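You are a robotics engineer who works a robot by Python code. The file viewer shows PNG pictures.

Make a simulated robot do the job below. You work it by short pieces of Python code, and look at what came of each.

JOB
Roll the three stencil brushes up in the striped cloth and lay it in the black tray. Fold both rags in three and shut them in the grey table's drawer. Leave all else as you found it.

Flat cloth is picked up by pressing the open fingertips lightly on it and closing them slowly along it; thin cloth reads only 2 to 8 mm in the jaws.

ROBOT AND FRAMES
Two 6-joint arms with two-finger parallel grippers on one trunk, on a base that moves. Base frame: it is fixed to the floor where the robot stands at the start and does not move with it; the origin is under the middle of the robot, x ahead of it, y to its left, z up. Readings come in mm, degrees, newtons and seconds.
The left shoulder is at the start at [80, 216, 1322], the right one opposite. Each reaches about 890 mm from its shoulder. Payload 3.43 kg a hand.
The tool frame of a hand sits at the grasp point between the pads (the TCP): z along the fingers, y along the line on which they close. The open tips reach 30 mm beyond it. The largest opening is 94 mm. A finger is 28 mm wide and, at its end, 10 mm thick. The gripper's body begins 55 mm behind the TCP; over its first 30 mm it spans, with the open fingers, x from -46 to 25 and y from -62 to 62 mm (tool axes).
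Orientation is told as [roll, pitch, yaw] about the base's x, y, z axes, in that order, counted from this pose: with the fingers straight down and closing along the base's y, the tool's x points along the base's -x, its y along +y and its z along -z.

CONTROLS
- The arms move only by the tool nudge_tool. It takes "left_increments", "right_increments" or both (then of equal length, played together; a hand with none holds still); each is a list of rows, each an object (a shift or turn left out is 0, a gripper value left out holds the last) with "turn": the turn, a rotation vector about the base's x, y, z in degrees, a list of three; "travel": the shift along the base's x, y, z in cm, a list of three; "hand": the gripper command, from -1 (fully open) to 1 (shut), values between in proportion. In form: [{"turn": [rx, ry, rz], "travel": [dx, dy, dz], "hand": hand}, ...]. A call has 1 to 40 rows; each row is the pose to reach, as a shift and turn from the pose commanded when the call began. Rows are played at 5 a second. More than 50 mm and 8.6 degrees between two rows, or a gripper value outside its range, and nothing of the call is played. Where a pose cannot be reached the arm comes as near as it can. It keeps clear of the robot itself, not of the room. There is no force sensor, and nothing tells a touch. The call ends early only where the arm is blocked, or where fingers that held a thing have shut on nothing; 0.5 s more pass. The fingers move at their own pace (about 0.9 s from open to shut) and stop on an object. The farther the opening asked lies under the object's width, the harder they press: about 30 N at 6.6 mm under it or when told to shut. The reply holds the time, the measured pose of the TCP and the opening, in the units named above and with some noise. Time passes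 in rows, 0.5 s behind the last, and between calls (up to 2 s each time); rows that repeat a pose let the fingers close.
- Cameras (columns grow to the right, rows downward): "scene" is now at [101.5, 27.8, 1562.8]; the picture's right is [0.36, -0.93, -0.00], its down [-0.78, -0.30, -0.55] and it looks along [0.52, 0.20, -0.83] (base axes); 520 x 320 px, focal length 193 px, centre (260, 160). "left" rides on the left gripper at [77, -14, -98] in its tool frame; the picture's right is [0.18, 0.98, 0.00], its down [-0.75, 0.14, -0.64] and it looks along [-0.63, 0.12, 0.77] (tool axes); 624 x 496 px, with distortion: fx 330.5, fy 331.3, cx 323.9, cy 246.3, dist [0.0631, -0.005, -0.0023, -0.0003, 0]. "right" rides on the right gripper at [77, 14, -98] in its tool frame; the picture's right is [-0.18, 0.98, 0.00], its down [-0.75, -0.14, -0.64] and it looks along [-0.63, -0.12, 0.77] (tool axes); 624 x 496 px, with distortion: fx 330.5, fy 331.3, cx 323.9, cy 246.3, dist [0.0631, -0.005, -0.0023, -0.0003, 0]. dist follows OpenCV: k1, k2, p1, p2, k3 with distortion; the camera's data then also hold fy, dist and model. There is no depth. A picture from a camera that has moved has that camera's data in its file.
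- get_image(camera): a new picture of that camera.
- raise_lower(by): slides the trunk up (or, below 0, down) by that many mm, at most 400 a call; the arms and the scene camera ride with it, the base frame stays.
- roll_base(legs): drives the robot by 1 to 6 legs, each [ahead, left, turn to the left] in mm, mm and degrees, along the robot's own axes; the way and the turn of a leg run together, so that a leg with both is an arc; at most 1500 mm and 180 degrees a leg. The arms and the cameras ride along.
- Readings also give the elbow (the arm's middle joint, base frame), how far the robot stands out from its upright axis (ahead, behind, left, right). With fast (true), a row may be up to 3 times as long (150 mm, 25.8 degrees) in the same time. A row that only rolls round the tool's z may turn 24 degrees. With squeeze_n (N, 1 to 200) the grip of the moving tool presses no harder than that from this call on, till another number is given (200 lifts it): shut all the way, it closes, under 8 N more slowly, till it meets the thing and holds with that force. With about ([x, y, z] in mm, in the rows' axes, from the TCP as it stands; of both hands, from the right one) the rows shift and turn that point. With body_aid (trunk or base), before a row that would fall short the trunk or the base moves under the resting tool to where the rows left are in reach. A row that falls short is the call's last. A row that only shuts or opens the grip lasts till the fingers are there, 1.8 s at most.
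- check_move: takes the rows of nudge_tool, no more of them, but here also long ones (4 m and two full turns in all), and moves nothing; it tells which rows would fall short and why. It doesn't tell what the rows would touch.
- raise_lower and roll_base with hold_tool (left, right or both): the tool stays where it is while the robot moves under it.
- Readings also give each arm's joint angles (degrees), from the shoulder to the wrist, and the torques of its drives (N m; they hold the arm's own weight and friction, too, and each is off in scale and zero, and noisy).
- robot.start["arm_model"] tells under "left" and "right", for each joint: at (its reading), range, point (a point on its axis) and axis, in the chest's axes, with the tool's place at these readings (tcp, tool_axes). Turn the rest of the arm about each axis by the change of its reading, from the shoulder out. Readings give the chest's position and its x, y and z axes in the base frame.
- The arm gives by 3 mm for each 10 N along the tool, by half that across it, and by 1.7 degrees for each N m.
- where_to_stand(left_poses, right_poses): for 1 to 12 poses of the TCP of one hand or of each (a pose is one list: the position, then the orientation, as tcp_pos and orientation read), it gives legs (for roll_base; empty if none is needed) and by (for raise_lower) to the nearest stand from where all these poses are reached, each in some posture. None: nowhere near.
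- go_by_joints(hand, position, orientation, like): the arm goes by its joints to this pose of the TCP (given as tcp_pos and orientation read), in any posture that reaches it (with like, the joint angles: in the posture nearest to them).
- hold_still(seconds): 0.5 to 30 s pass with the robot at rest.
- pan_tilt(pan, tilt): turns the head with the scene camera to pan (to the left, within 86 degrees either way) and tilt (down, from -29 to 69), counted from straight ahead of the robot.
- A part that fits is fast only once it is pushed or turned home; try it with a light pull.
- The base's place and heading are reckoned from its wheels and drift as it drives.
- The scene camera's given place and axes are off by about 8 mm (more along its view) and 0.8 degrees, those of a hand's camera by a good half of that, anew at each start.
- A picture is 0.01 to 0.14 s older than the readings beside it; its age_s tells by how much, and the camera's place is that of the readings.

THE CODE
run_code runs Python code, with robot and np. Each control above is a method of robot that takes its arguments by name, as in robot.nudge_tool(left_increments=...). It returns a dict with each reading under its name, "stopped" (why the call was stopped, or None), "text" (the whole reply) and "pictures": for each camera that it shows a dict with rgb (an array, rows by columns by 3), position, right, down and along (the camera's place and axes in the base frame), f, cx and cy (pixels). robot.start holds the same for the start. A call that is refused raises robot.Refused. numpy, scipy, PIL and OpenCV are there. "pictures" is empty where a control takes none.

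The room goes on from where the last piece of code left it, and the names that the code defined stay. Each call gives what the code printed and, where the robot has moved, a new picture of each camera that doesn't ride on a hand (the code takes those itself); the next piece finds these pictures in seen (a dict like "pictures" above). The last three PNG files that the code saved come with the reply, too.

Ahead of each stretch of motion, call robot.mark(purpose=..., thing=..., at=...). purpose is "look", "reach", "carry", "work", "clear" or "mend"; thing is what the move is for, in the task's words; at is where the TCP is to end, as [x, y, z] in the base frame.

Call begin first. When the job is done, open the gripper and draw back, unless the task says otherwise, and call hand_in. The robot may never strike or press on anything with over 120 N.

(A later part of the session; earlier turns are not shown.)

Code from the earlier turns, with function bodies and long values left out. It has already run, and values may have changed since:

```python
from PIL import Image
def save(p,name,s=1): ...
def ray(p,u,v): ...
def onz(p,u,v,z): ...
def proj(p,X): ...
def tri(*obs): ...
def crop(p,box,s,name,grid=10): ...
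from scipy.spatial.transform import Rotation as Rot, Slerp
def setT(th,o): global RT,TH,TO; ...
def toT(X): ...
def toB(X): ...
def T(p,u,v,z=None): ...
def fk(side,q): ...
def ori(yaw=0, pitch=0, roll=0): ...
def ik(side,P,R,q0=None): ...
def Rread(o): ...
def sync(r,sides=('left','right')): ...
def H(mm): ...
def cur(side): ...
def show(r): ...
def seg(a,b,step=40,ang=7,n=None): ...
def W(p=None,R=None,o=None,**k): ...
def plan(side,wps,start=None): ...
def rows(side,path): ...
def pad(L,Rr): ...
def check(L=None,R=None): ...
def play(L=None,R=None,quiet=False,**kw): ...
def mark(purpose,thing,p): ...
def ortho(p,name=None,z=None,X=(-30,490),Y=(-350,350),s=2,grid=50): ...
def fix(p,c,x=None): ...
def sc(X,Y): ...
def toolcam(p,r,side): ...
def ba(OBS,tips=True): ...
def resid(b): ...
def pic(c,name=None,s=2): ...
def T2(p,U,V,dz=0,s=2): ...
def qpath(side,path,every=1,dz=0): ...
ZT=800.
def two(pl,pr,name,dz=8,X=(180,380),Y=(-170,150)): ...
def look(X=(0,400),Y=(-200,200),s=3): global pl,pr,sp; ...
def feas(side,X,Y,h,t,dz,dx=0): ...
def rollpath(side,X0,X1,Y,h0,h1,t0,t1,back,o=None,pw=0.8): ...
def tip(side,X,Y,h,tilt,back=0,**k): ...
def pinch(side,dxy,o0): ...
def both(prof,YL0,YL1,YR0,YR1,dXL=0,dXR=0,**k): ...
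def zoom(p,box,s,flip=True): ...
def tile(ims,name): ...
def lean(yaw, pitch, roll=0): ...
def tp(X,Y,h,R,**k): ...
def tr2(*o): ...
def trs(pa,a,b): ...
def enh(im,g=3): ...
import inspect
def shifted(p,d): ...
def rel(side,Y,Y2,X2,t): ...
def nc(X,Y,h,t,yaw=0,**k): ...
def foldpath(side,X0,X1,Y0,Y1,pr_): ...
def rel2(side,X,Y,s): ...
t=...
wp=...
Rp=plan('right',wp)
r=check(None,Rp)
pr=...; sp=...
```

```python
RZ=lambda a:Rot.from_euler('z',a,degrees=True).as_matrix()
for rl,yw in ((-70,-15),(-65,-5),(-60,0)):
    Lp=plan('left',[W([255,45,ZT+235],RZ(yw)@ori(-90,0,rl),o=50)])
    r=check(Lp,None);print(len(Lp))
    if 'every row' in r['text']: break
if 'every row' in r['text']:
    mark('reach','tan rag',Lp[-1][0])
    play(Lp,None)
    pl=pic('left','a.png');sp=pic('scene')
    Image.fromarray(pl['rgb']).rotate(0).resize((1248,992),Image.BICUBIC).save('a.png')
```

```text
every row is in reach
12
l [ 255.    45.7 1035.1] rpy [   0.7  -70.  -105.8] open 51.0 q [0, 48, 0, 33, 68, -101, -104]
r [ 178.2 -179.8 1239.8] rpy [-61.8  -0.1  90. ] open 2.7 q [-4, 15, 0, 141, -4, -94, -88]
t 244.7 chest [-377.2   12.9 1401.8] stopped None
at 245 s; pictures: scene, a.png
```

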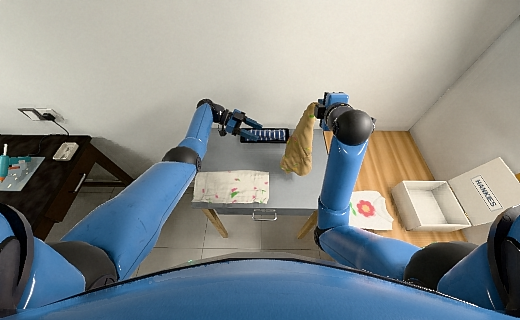

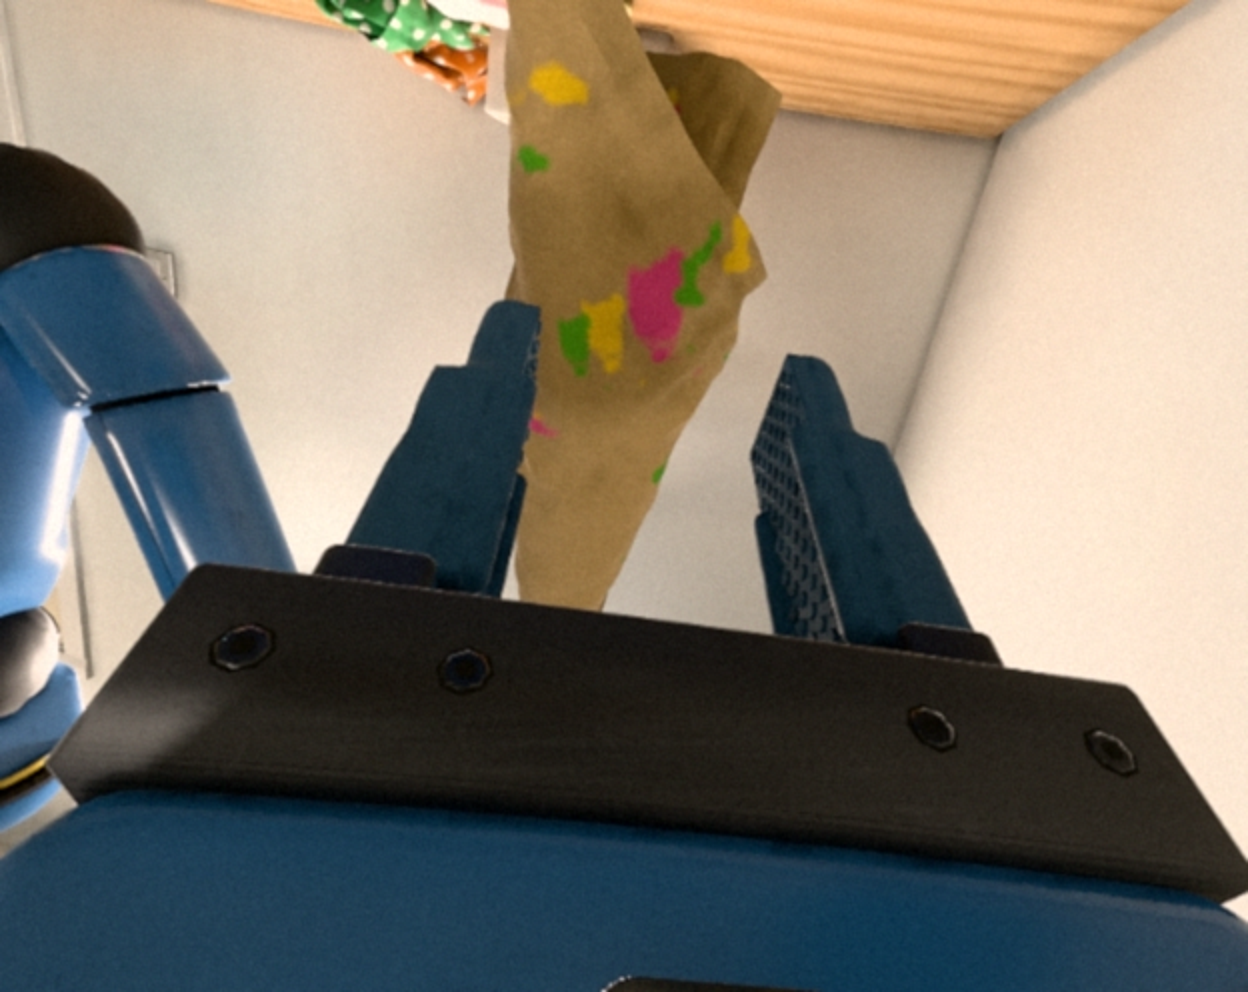

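```python
Image.fromarray(pl['rgb'][0:320,220:430]).rotate(180).resize((735,1120),Image.BICUBIC).save('a.png')
ims=[pic('scene') for _ in range(6)]
avg=dict(ims[0]);avg['rgb']=np.mean([i['rgb'].astype(float) for i in ims],0).round().astype('u1')
Image.fromarray(avg['rgb'][95:185,270:330]).resize((720,1080),Image.LANCZOS).save('b.png')
def rayT(p,U,V):
    a=T2(p,U,V,0);c=toT(np.array(p['position']));return c,(a-c)/np.linalg.norm(a-c)
print(toT(np.array(pl['position'])))
```

```text
[270.8 160.9 999.2]
at 245 s; pictures: a.png, b.png
```

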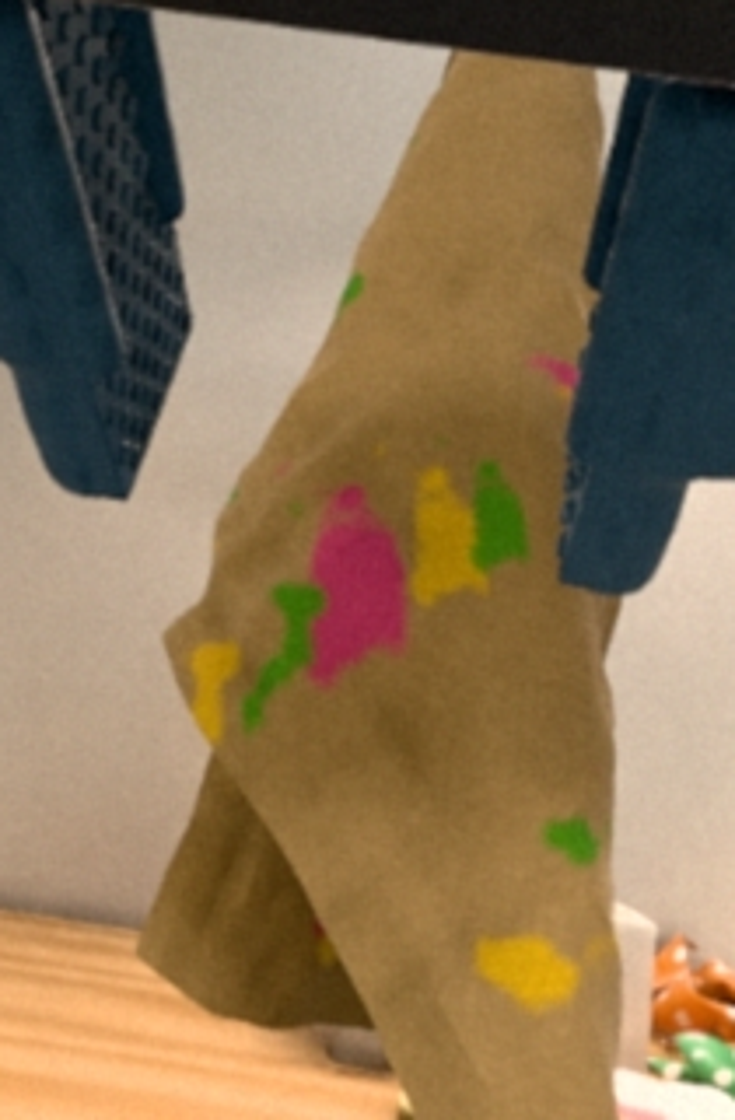

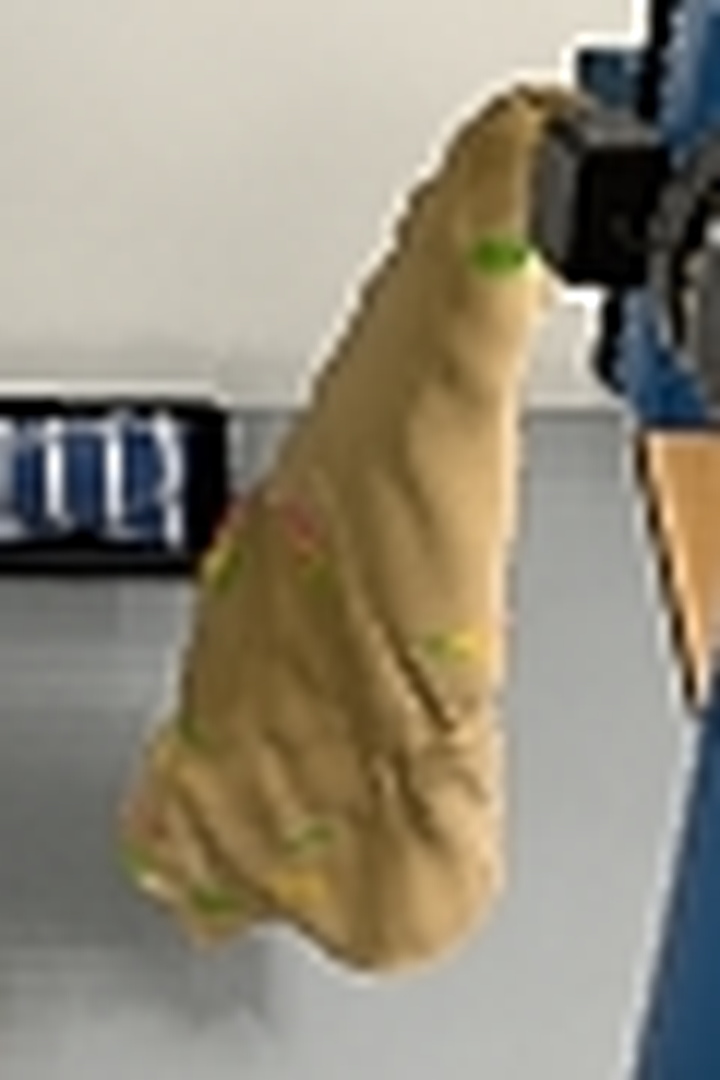

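```python
for a,t,X in ((85,-62,185),(80,-66,170),(70,-66,170),(60,-66,180)):
    Rp=plan('right',[tp(X,-190,425,RZ(a)@ori(90,t))])
    r=check(None,Rp);print(a,len(Rp))
    if 'every row' in r['text']: break
if 'every row' in r['text']:
    mark('work','tan rag',Rp[-1][0])
    play(None,Rp)
    pl=pic('left');sp=pic('scene')
    Image.fromarray(pl['rgb']).rotate(180).resize((1248,992),Image.BICUBIC).save('a.png')
    Image.fromarray(sp['rgb'][95:205,250:350]).resize((1000,1100),Image.LANCZOS).save('b.png')
```

```text
right hand would fall short: row 12, 13 (row 12: joint 5 at its end (1 is at the shoulder); short by 3.0 mm and 4.0 degrees; no clear posture reaches the last pose from here; it does with the base -100.0 mm ahead and 0.0 to the left; it does with the tool turned by [14.0, 5.0, 0.0] degrees about the base axes; with body_aid the robot looks for a place from which the rows are in reach)
85 13
right hand would fall short: row 12 (row 12: joint 5 at its end (1 is at the shoulder); short by 3.0 mm and 3.0 degrees; the last pose is in reach with the trunk moved by 100.0 mm; with body_aid the robot looks for a place from which the rows are in reach)
80 12
every row is in reach
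70 11
l [ 255.2   45.4 1035. ] rpy [   0.5  -69.9 -105.7] open 51.0 q [0, 48, 0, 34, 68, -101, -103]
r [ 161.2 -216.1 1238.5] rpy [-65.7  -0.3 160. ] open 2.7 q [26, 29, 0, 112, 78, -112, -133]
t 247.4 chest [-376.6   12.7 1401.8] stopped None
at 249 s; pictures: scene, a.png, b.png
```

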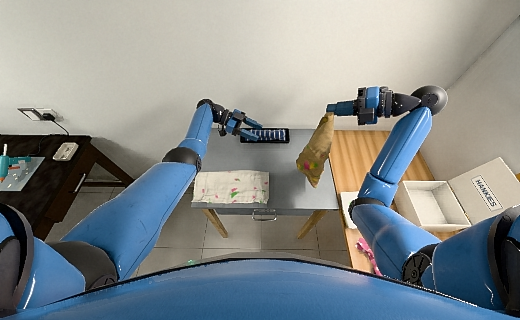

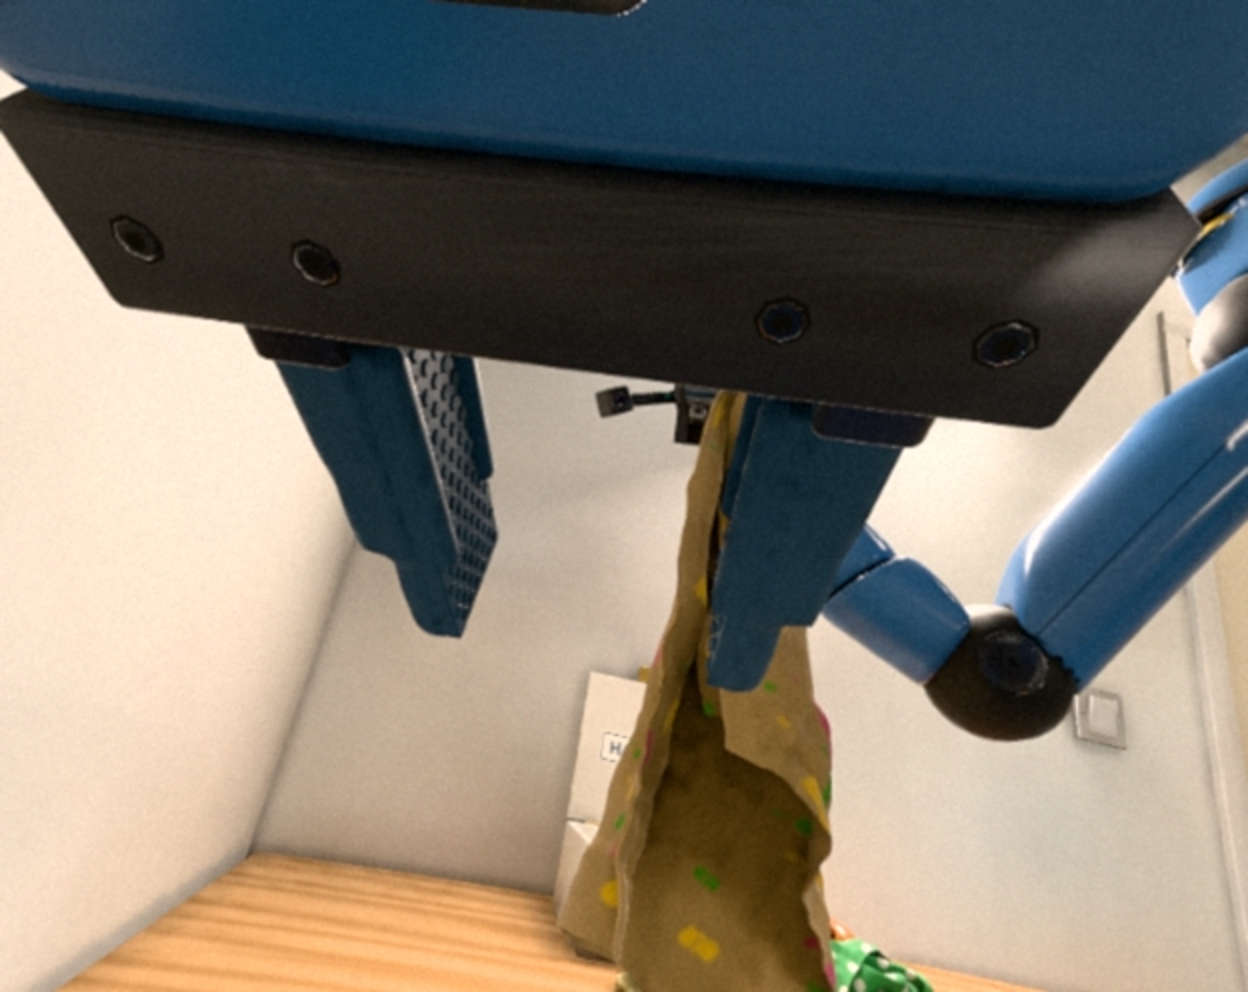

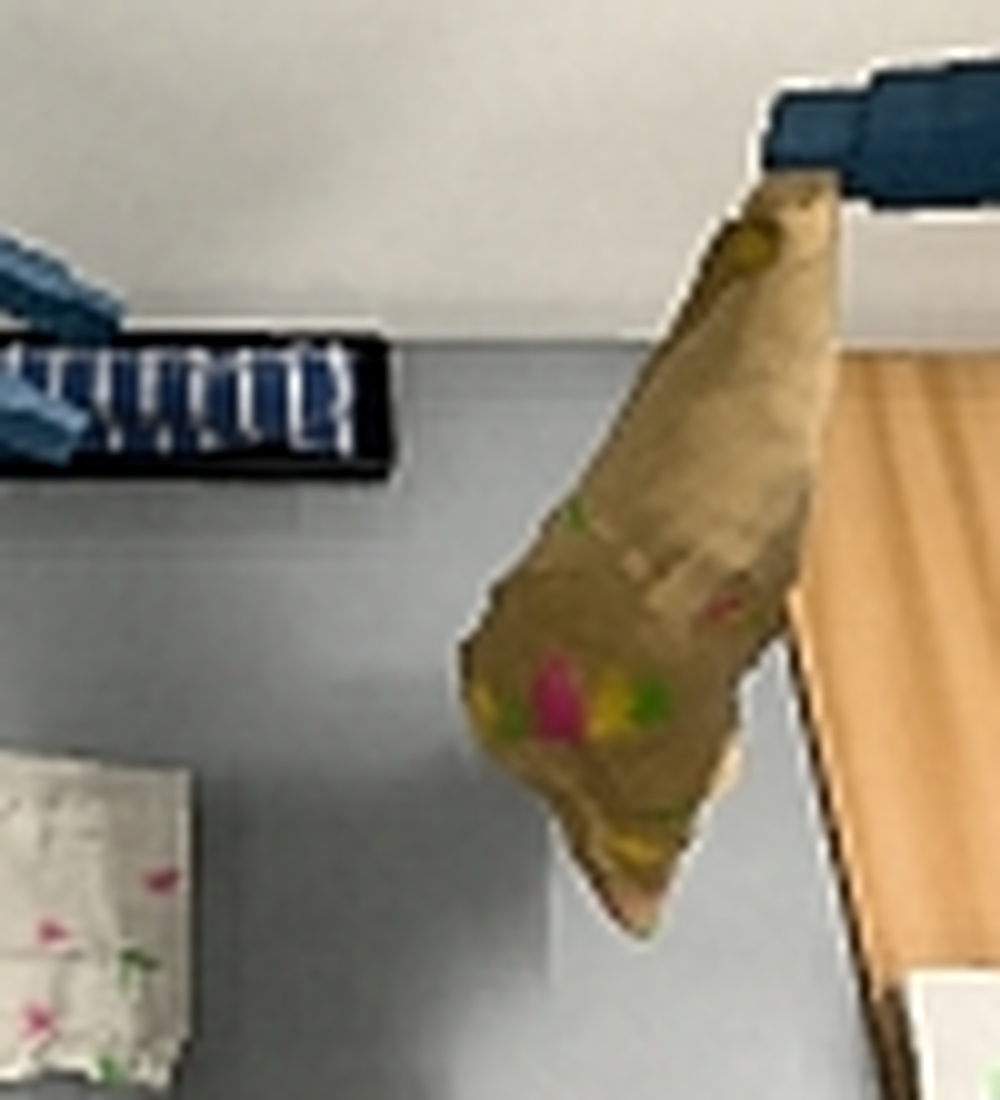

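```python
def tq(a,b,x0=250,y0=95,s=10): return trs(pl,(1247-a[0],991-a[1]),(x0+b[0]/s-.5,y0+b[1]/s-.5))
print('P1',tq((727,750),(460,650)))
print('yellow',tq((813,792),(485,705)))
print('green up',tq((770,687),(575,517)),tq((709,710),(575,517)))
print('pink',tq((826,722),(555,680)))
Image.fromarray(pl['rgb'][0:230,190:360]).rotate(180).resize((850,1150),Image.BICUBIC).save('a.png')
ims=[pic('scene') for _ in range(8)]
avg=dict(ims[0]);avg['rgb']=np.mean([i['rgb'].astype(float) for i in ims],0).round().astype('u1')
Image.fromarray(avg['rgb'][135:195,285:335]).resize((1000,1200),Image.LANCZOS).save('b.png')
pr=pic('right','c.png')
```

```text
P1 (array([ 145.3, -130.5,  998.8]), [9.2, 9.2])
yellow (array([ 111.6, -134.5,  994.8]), [0.6, 0.6])
green up (array([ 141. , -156.8, 1048.1]), [19.3, 19.3]) (array([ 161.9, -165.6, 1028.9]), [13.5, 13.5])
pink (array([  99.8, -152.8, 1027.7]), [3.5, 3.5])
at 251 s; pictures: a.png, b.png, c.png
```

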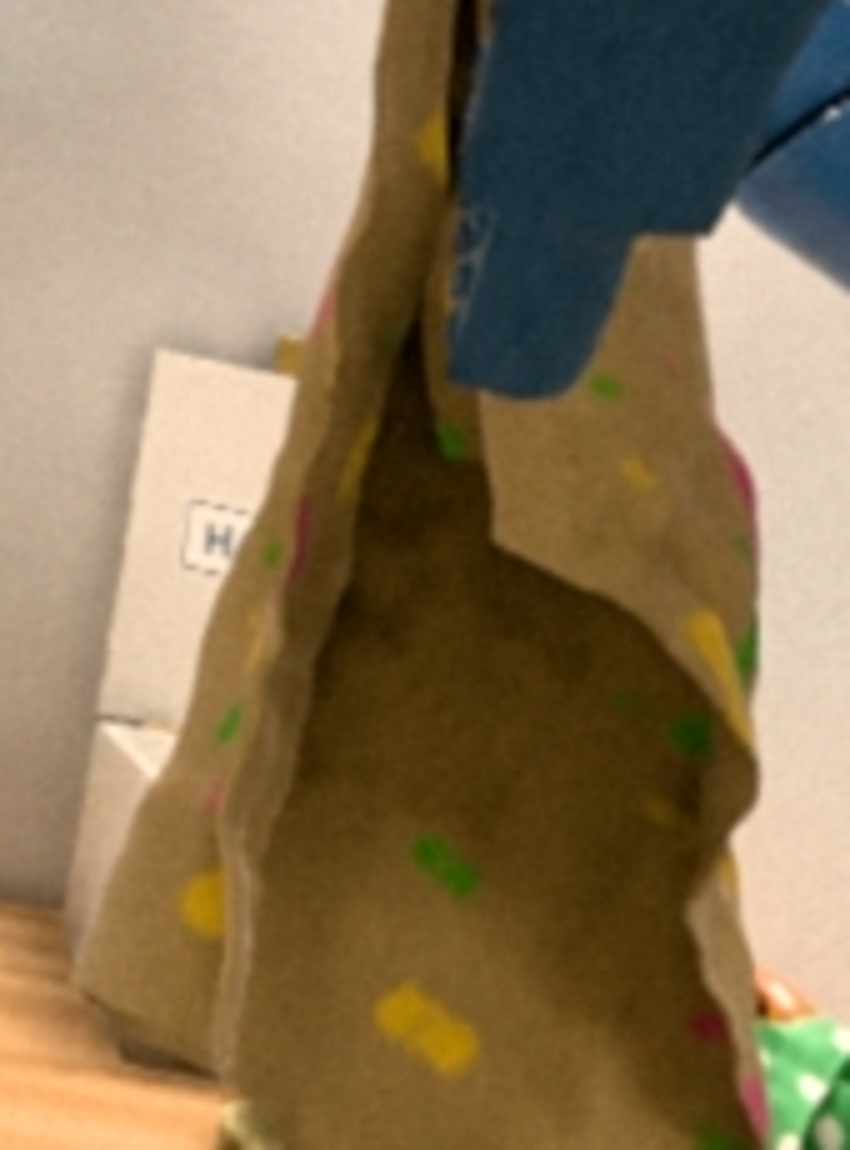

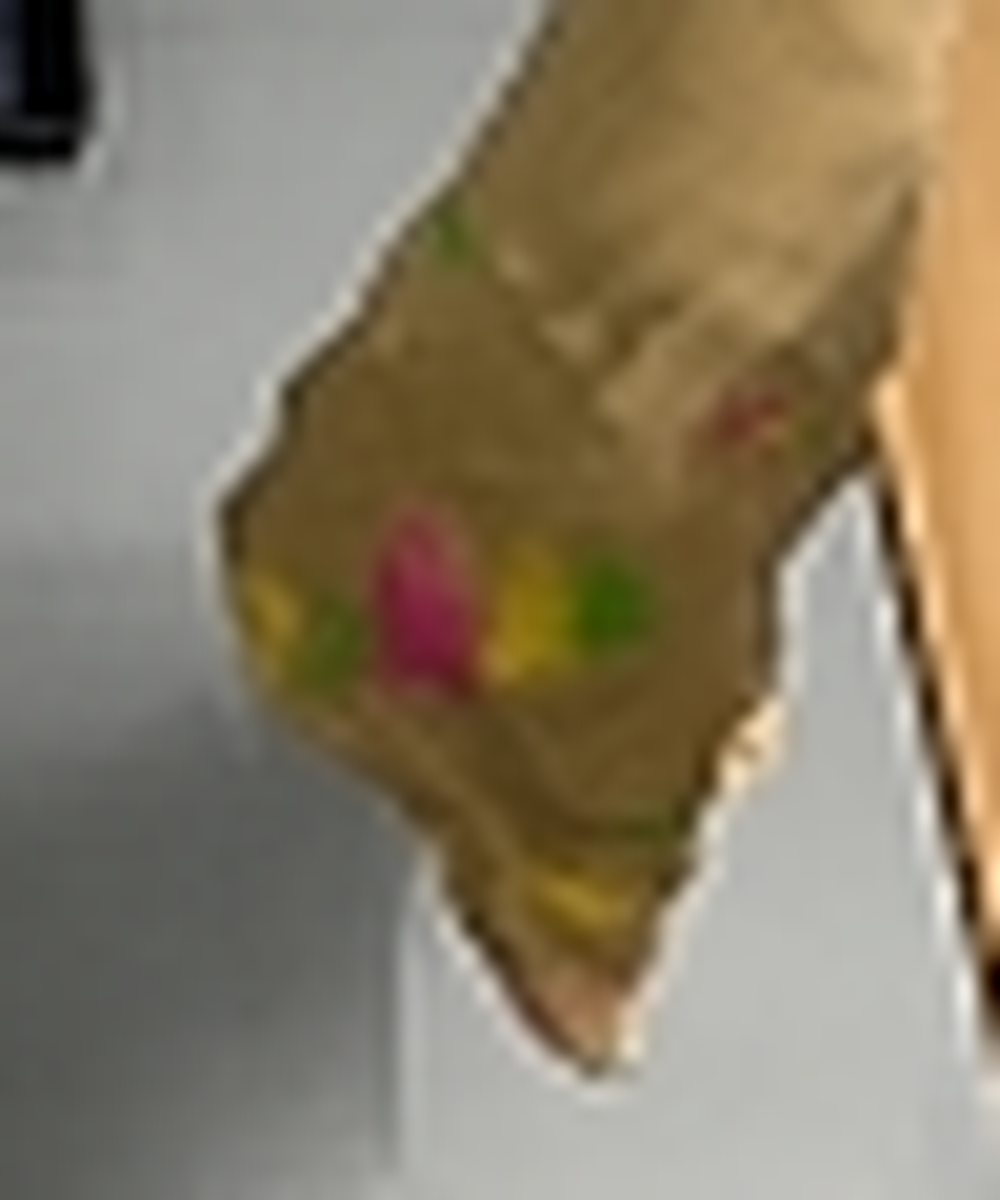

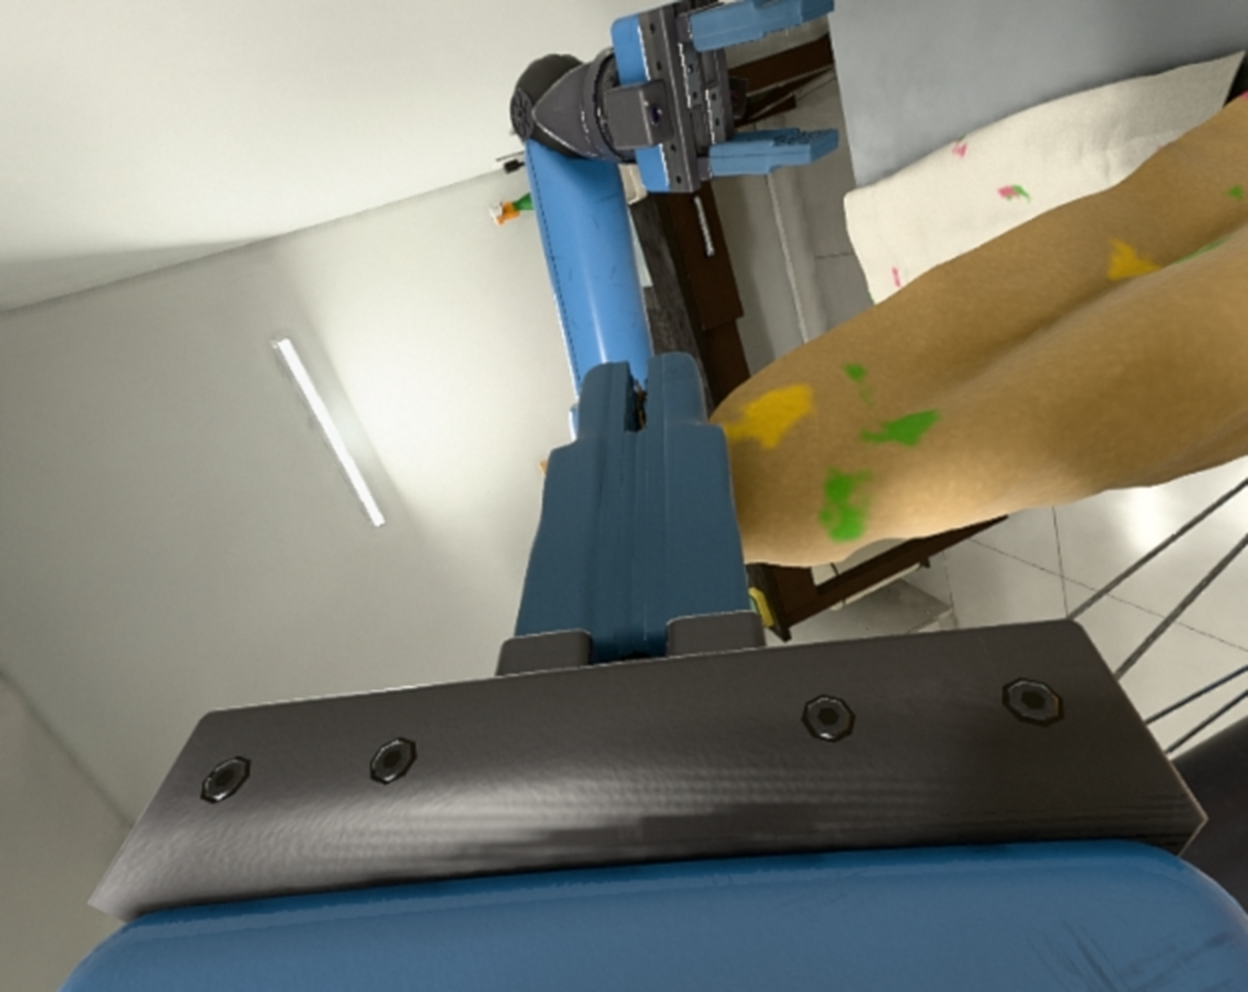

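```python
G=np.array([138,-132,1008.])
for yw in (-25,-35,-45,-55):
    for rl in (-75,-60,-45):
        R_=RZ(yw)@ori(-90,0,rl)
        Lp=plan('left',[W(G-R_[:,2]*90,R_,o=50),W(G-R_[:,2]*18,R_)])
        r=robot.check_move(left_increments=rows('left',Lp));print(yw,rl,r['text'][:150])
```

```text
-25 -75 every row is in reach
-25 -60 every row is in reach
-25 -45 every row is in reach
-35 -75 left hand would fall short: row 4 (row 4: the arm is stretched; short by 20.0 mm and 3.0 degrees; another posture of the arm reaches the last pose; wi
-35 -60 every row is in reach
-35 -45 every row is in reach
-45 -75 left hand would fall short: row 2, 3, 4, 5, 6, 7 (row 2: the arm is stretched; short by 17.0 mm and 4.0 degrees; the last pose is in reach with the tr
-45 -60 left hand would fall short: row 5 (row 5: the arm is stretched; short by 15.0 mm and 3.0 degrees; another posture of the arm reaches the last pose; wi
-45 -45 every row is in reach
-55 -75 left hand would fall short: row 2, 3, 4, 5, 6, 7, 8 (row 2: the arm is stretched; short by 23.0 mm and 7.0 degrees; no clear posture reaches the last 
-55 -60 left hand would fall short: row 2, 3, 4, 5, 6, 7, 8 (row 2: the arm is stretched; short by 6.0 mm and 2.0 degrees; the last pose is in reach with the 
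-55 -45 every row is in reach
at 251 s; pictures: scene
```

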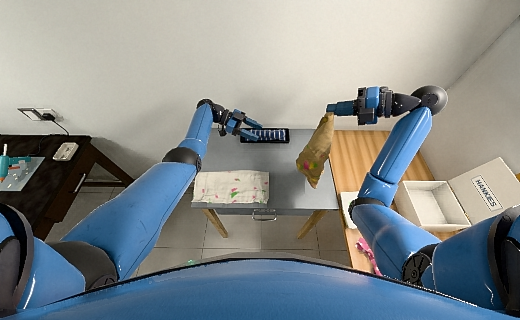

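```python
pl0=pic('left')
RL=RZ(-35)@ori(-90,0,-62)
Lp=plan('left',[W(G-RL[:,2]*88,RL,o=50)])
r=check(Lp,None)
if 'every row' in r['text']:
    mark('reach','tan rag',Lp[-1][0])
    play(Lp,None)
    pl=pic('left');sp=pic('scene')
    Image.fromarray(pl['rgb']).rotate(180).resize((1248,992),Image.BICUBIC).save('a.png')
    Image.fromarray(pl0['rgb']).rotate(180).resize((1248,992),Image.BICUBIC).save('b.png')
```

```text
every row is in reach
l [ 182.1  -67.8 1048.9] rpy [   0.   -62.1 -124.8] open 51.0 q [-15, 45, 0, 46, 61, -109, -98]
r [ 161.2 -215.7 1238.4] rpy [-65.7  -0.3 159.9] open 2.7 q [26, 29, 0, 112, 78, -112, -133]
t 252.1 chest [-376.7   12.9 1401.8] stopped None
at 253 s; pictures: scene, a.png, b.png
```

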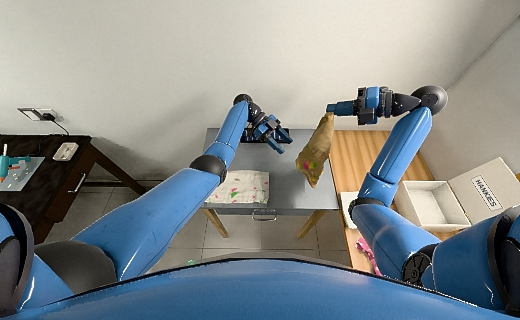

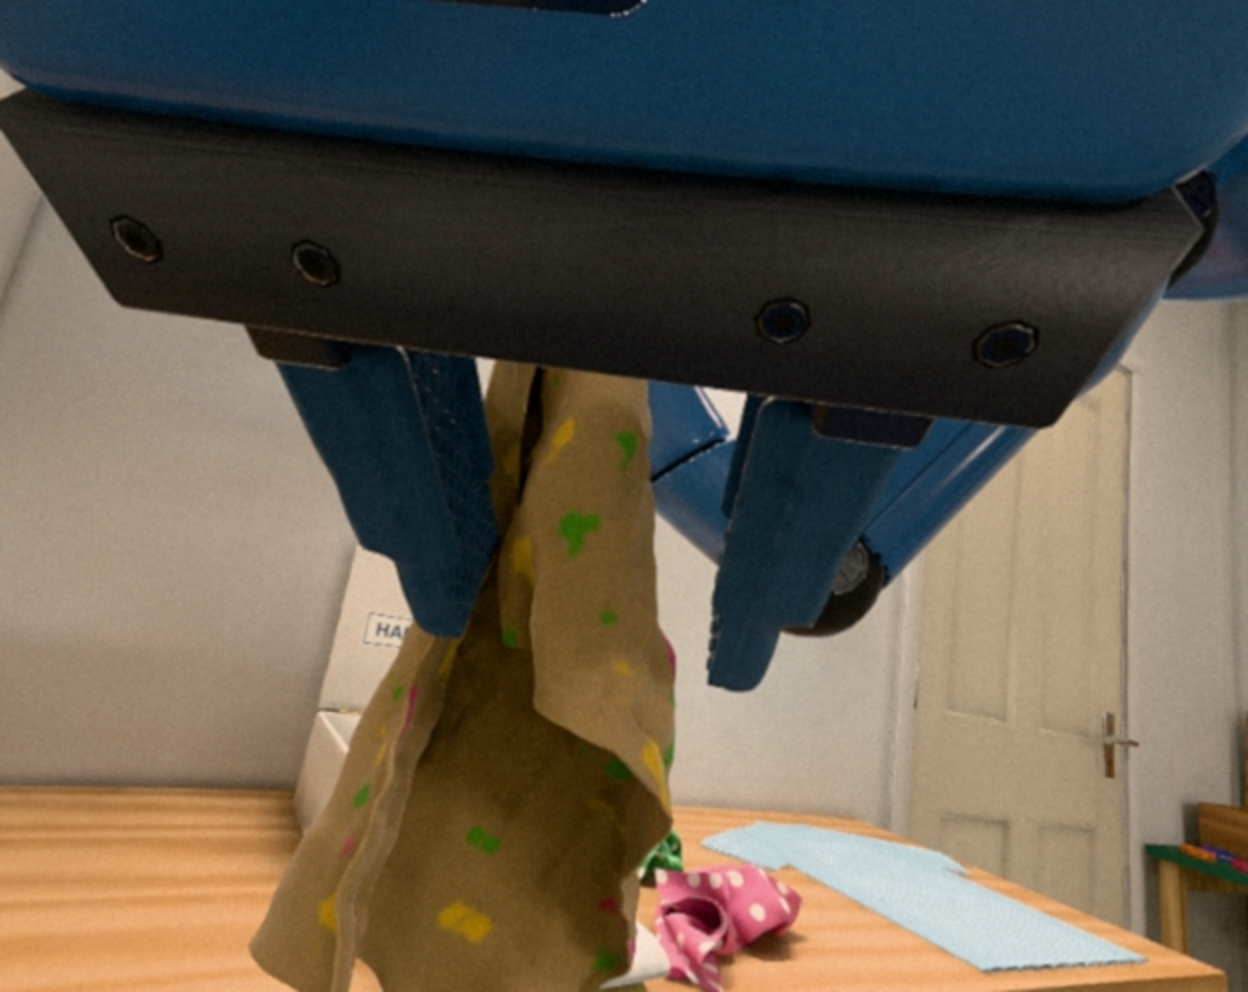

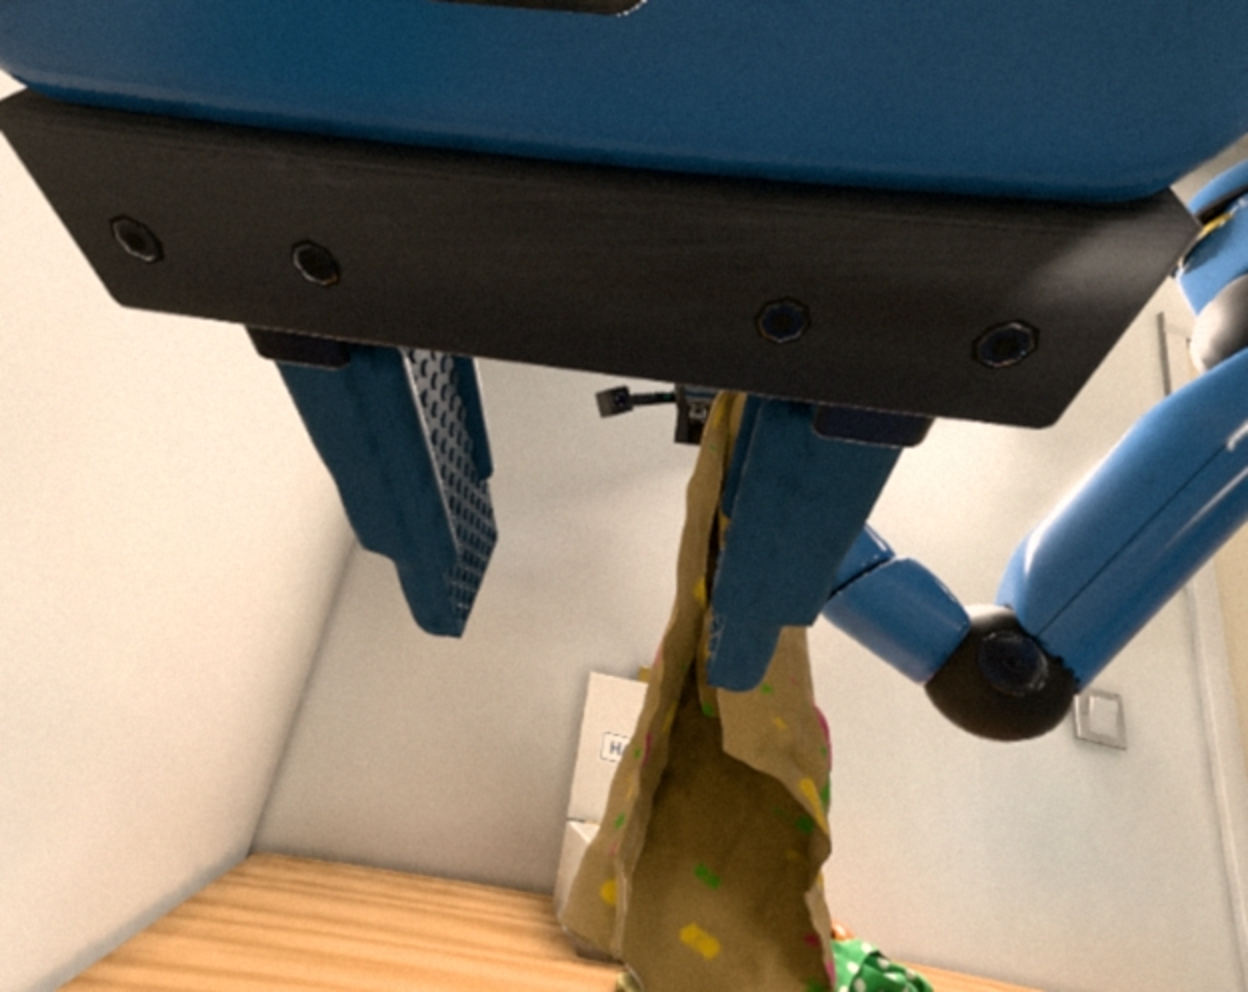

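```python
def t2r(a,b): 
    X,e=tr2((pl0,1247-a[0],991-a[1]),(pl,1247-b[0],991-b[1]));return X,e
for nm,a,b in [('ridge end',(724,749),(535,708)),('green in',(707,710),(510,637)),('green',(767,689),(608,618)),('yel small',(780,724),(622,667)),('yellow',(810,792),(653,760)),('back green',(707,875),(482,839)),('back yel',(700,940),(463,921)),('far pink',(648,743),(411,703)),('far green',(620,821),(362,796)),('far yel',(609,892),(328,912)),('far pt',(560,922),(250,947)),('g2',(803,823),(617,768))]:
    print(nm,*t2r(a,b))
ims=[pic('left') for _ in range(4)]
av=np.mean([i['rgb'].astype(float) for i in ims],0)
c=av[100:320,260:430];c=np.clip((c/255)**0.7*255*1.15,0,255).astype('u1')
Image.fromarray(c).rotate(180).resize((935,1210),Image.BICUBIC).save('a.png')
```

```text
ridge end [ 148.7 -145.  1004.5] [0.6, 0.6]
green in [ 144.9 -182.8 1022. ] [0.8, 0.8]
green [ 136.5 -132.7 1033.2] [0.7, 0.7]
yel small [ 128.  -134.4 1019.8] [0.9, 0.9]
yellow [ 111.8 -134.5  994.8] [0.9, 0.9]
back green [ 116.6 -234.1  941.1] [0.1, 0.1]
back yel [ 116.1 -237.2  910.7] [0.4, 0.4]
far pink [ 179.7 -162.2 1000.3] [0.2, 0.2]
far green [ 173.4 -216.1  960.8] [0.4, 0.4]
far yel [ 178.7 -199.2  932. ] [0.3, 0.3]
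far pt [ 192.9 -233.2  909.3] [0.0, 0.0]
g2 [  79.4 -201.2  977.9] [0.5, 0.5]
at 254 s; pictures: a.png
```

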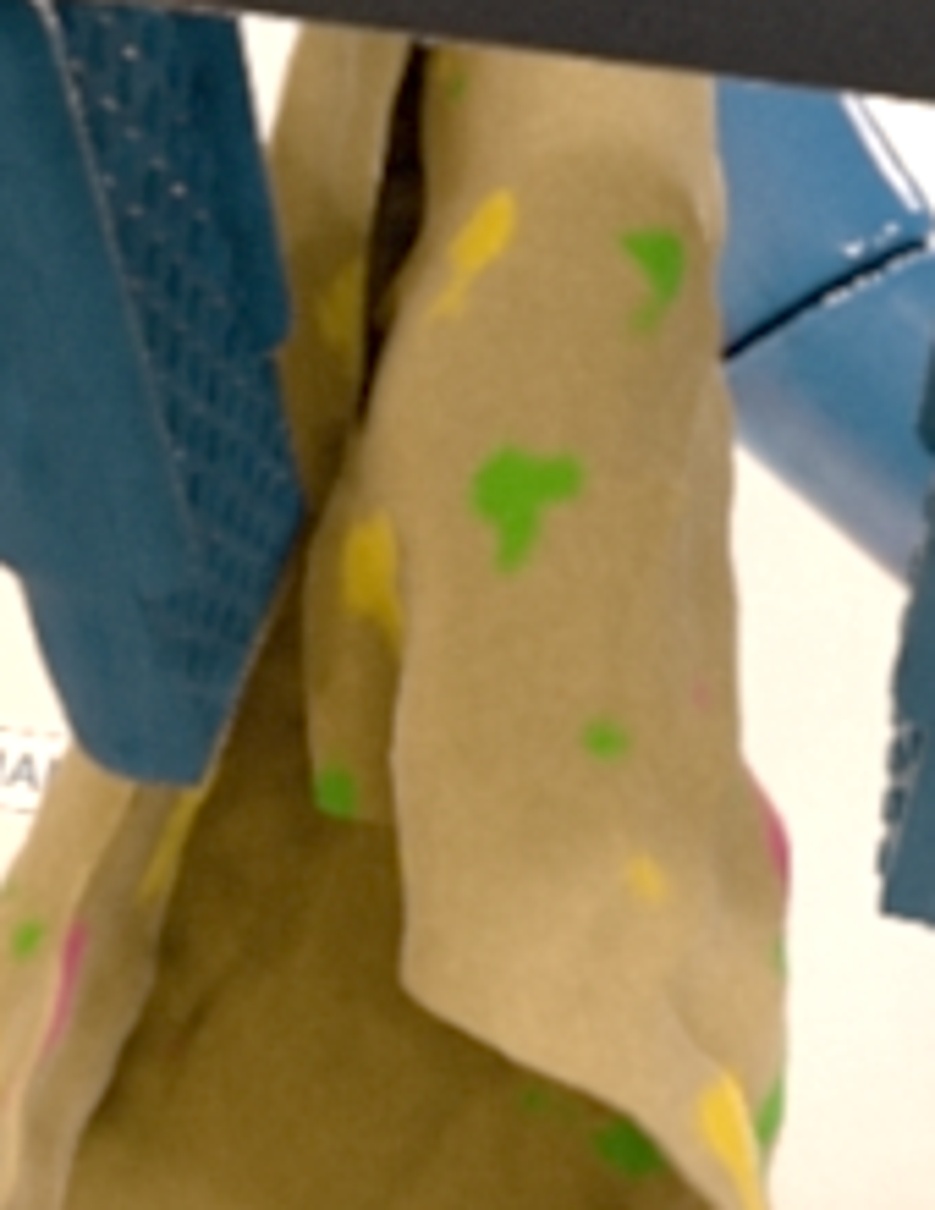

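```python
Tp=np.array([125.,-154.3,1011])
Lp=plan('left',[W(Tp-RL[:,2]*70,RL,o=57,n=2),W(Tp-RL[:,2]*45,RL,n=1),W(Tp-RL[:,2]*30,RL,n=1)])
r=check(Lp,None)
if 'every row' in r['text']:
    mark('reach','tan rag',Lp[-1][0])
    play(Lp,None)
    pl=pic('left');sp=pic('scene')
    Image.fromarray(pl['rgb']).rotate(180).resize((1248,992),Image.BICUBIC).save('a.png')
    Image.fromarray(sp['rgb'][110:200,260:350]).resize((900,900),Image.LANCZOS).save('b.png')
```

```text
every row is in reach
l [ 140.2 -133.  1024.8] rpy [  -0.1  -62.  -125.3] open 57.0 q [-22, 41, 0, 50, 62, -103, -96]
r [ 161.1 -216.2 1238.4] rpy [-65.7  -0.4 159.9] open 2.7 q [26, 29, 0, 112, 78, -112, -133]
t 254.9 chest [-376.7   12.3 1401.8] stopped None
at 255 s; pictures: scene, a.png, b.png
```

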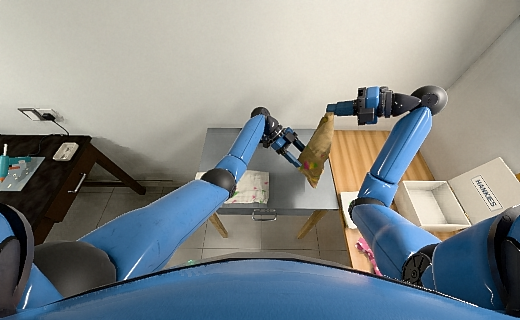

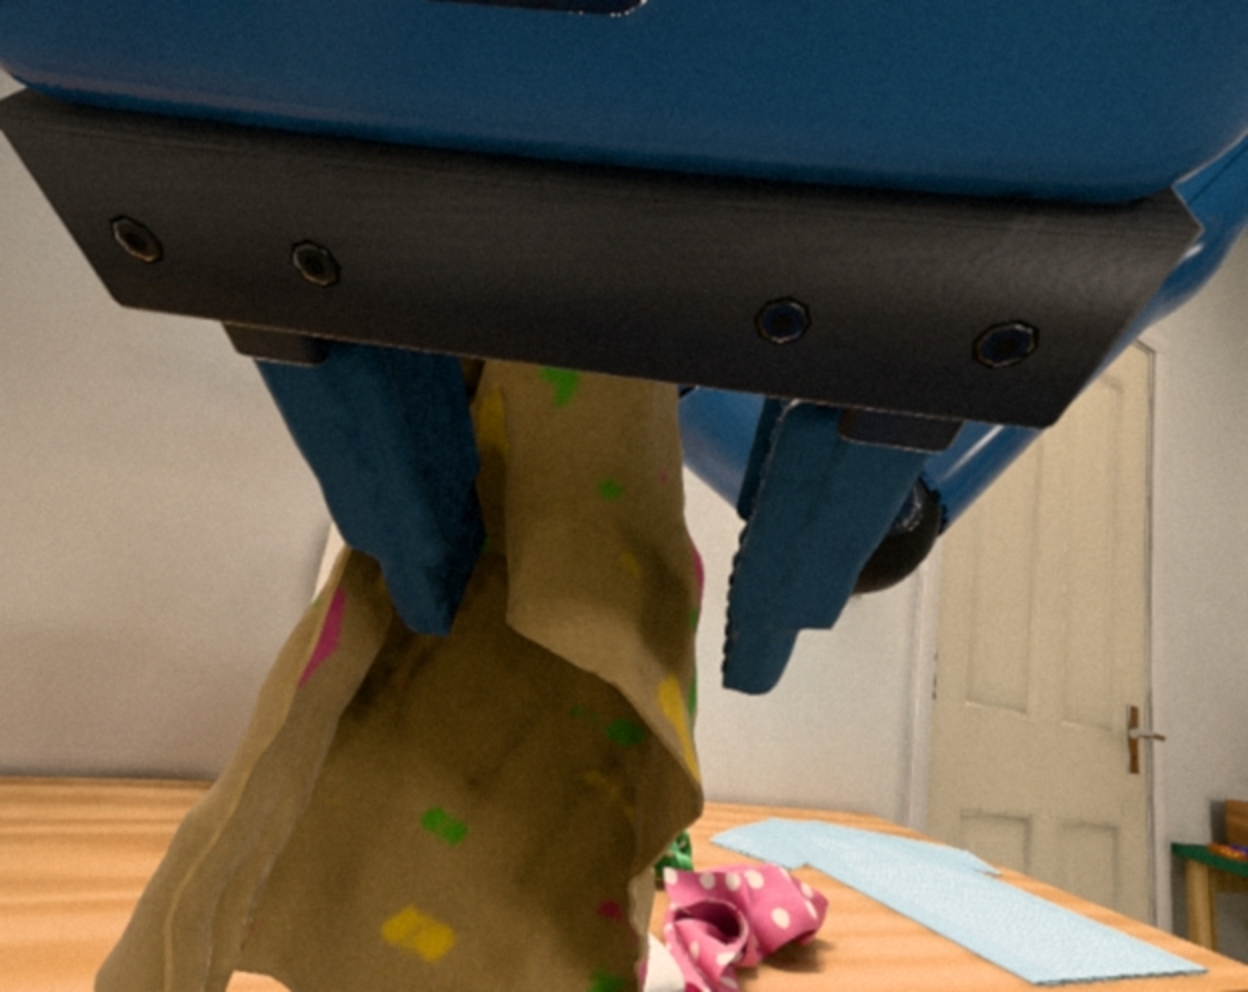

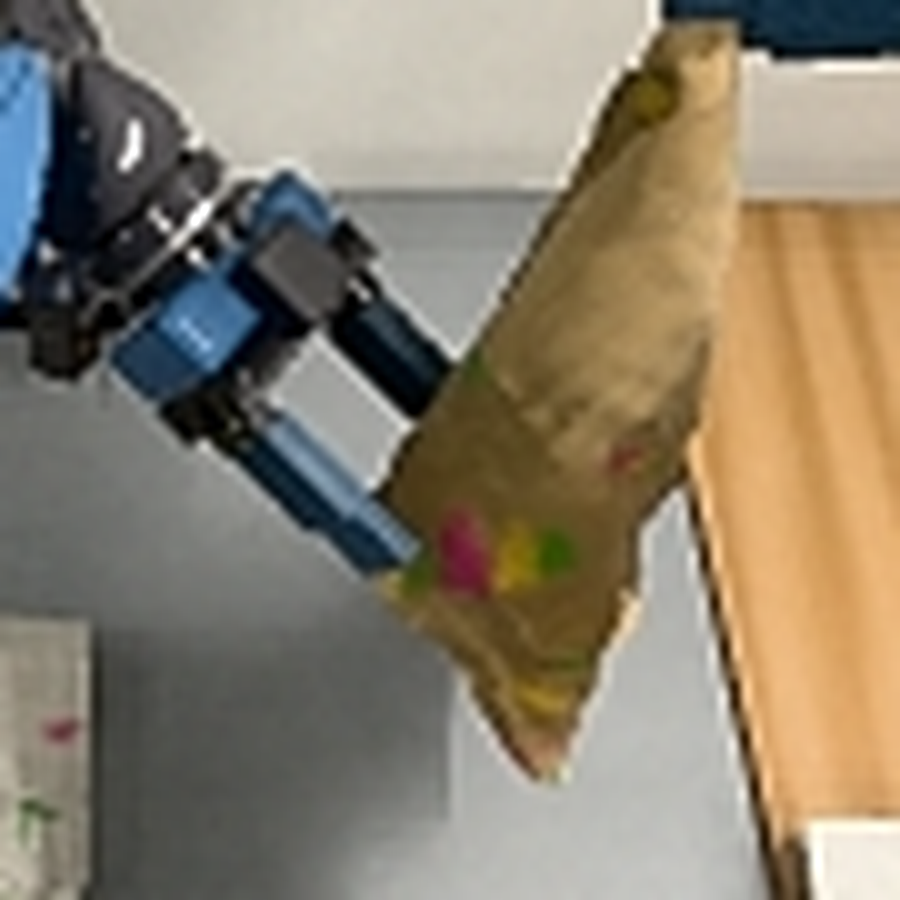

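```python
p,R_=cur('left')
Lp=plan('left',[W(p+np.array([1,-1,0]),o=38,n=1),W(p+np.array([2,-2,0]),o=20,n=1),W(p+np.array([3,-2,0]),o=0,n=1),W(n=1)])
mark('work','tan rag',Lp[-1][0])
play(Lp,None,squeeze_n=20)
pl=pic('left');sp=pic('scene')
Image.fromarray(pl['rgb']).rotate(180).resize((1248,992),Image.BICUBIC).save('a.png')
```

```text
l [ 143.3 -134.5 1025.4] rpy [   0.5  -61.7 -125.5] open 6.5 q [-22, 41, 0, 50, 61, -102, -96]
r [ 161.2 -216.1 1238.4] rpy [-65.7  -0.4 159.9] open 2.7 q [26, 29, 0, 112, 78, -112, -133]
t 257.3 chest [-376.8   12.5 1401.8] stopped None
at 257 s; pictures: scene, a.png
```

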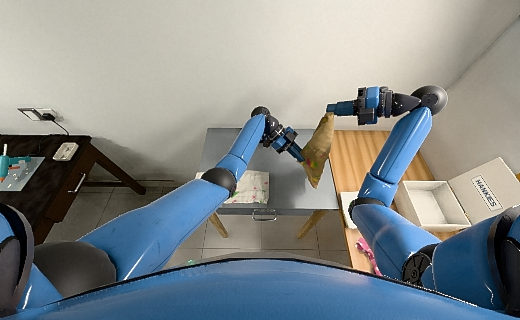

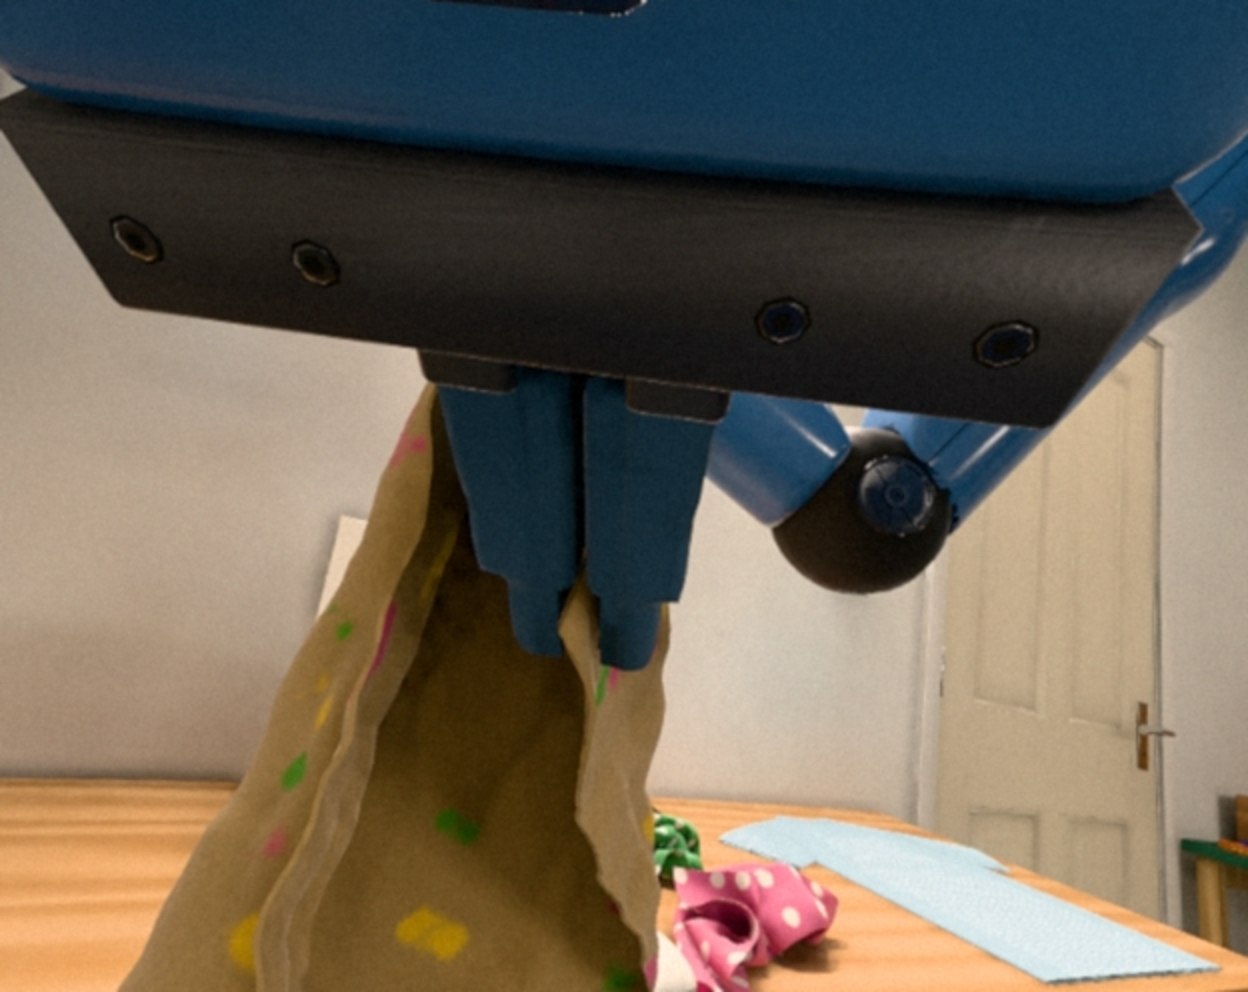

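```python
Lp=plan('left',[tp(142,-105,262,RZ(-18)@ori(-90,-22,-32),n=6),tip('left',160,-74,338,-45,n=7)])
Rp=plan('right',[tp(168,-240,415,RZ(38)@ori(90,-60),n=6),tip('right',160,-292,392,-55,n=7)])
r=check(Lp,Rp)
if 'every row' in r['text']:
    mark('work','tan rag',Lp[-1][0])
    play(Lp,Rp)
    pl=pic('left','a.png');pr=pic('right','b.png');sp=pic('scene')
    Image.fromarray(sp['rgb'][100:220,250:390]).resize((1260,1080),Image.LANCZOS).save('c.png')
```

```text
every row is in reach
l [ 138.6  -73.7 1159.6] rpy [ 44.8   0.  -90.2] open 6.5 q [-46, 25, 0, 115, -31, -103, -61]
r [ 135.4 -292.4 1209.5] rpy [-54.9  -0.2  90. ] open 2.7 q [19, 12, 0, 143, 16, -101, -98]
t 260.5 chest [-377.    12.3 1401.8] stopped None
at 262 s; pictures: scene, a.png, b.png, c.png
```

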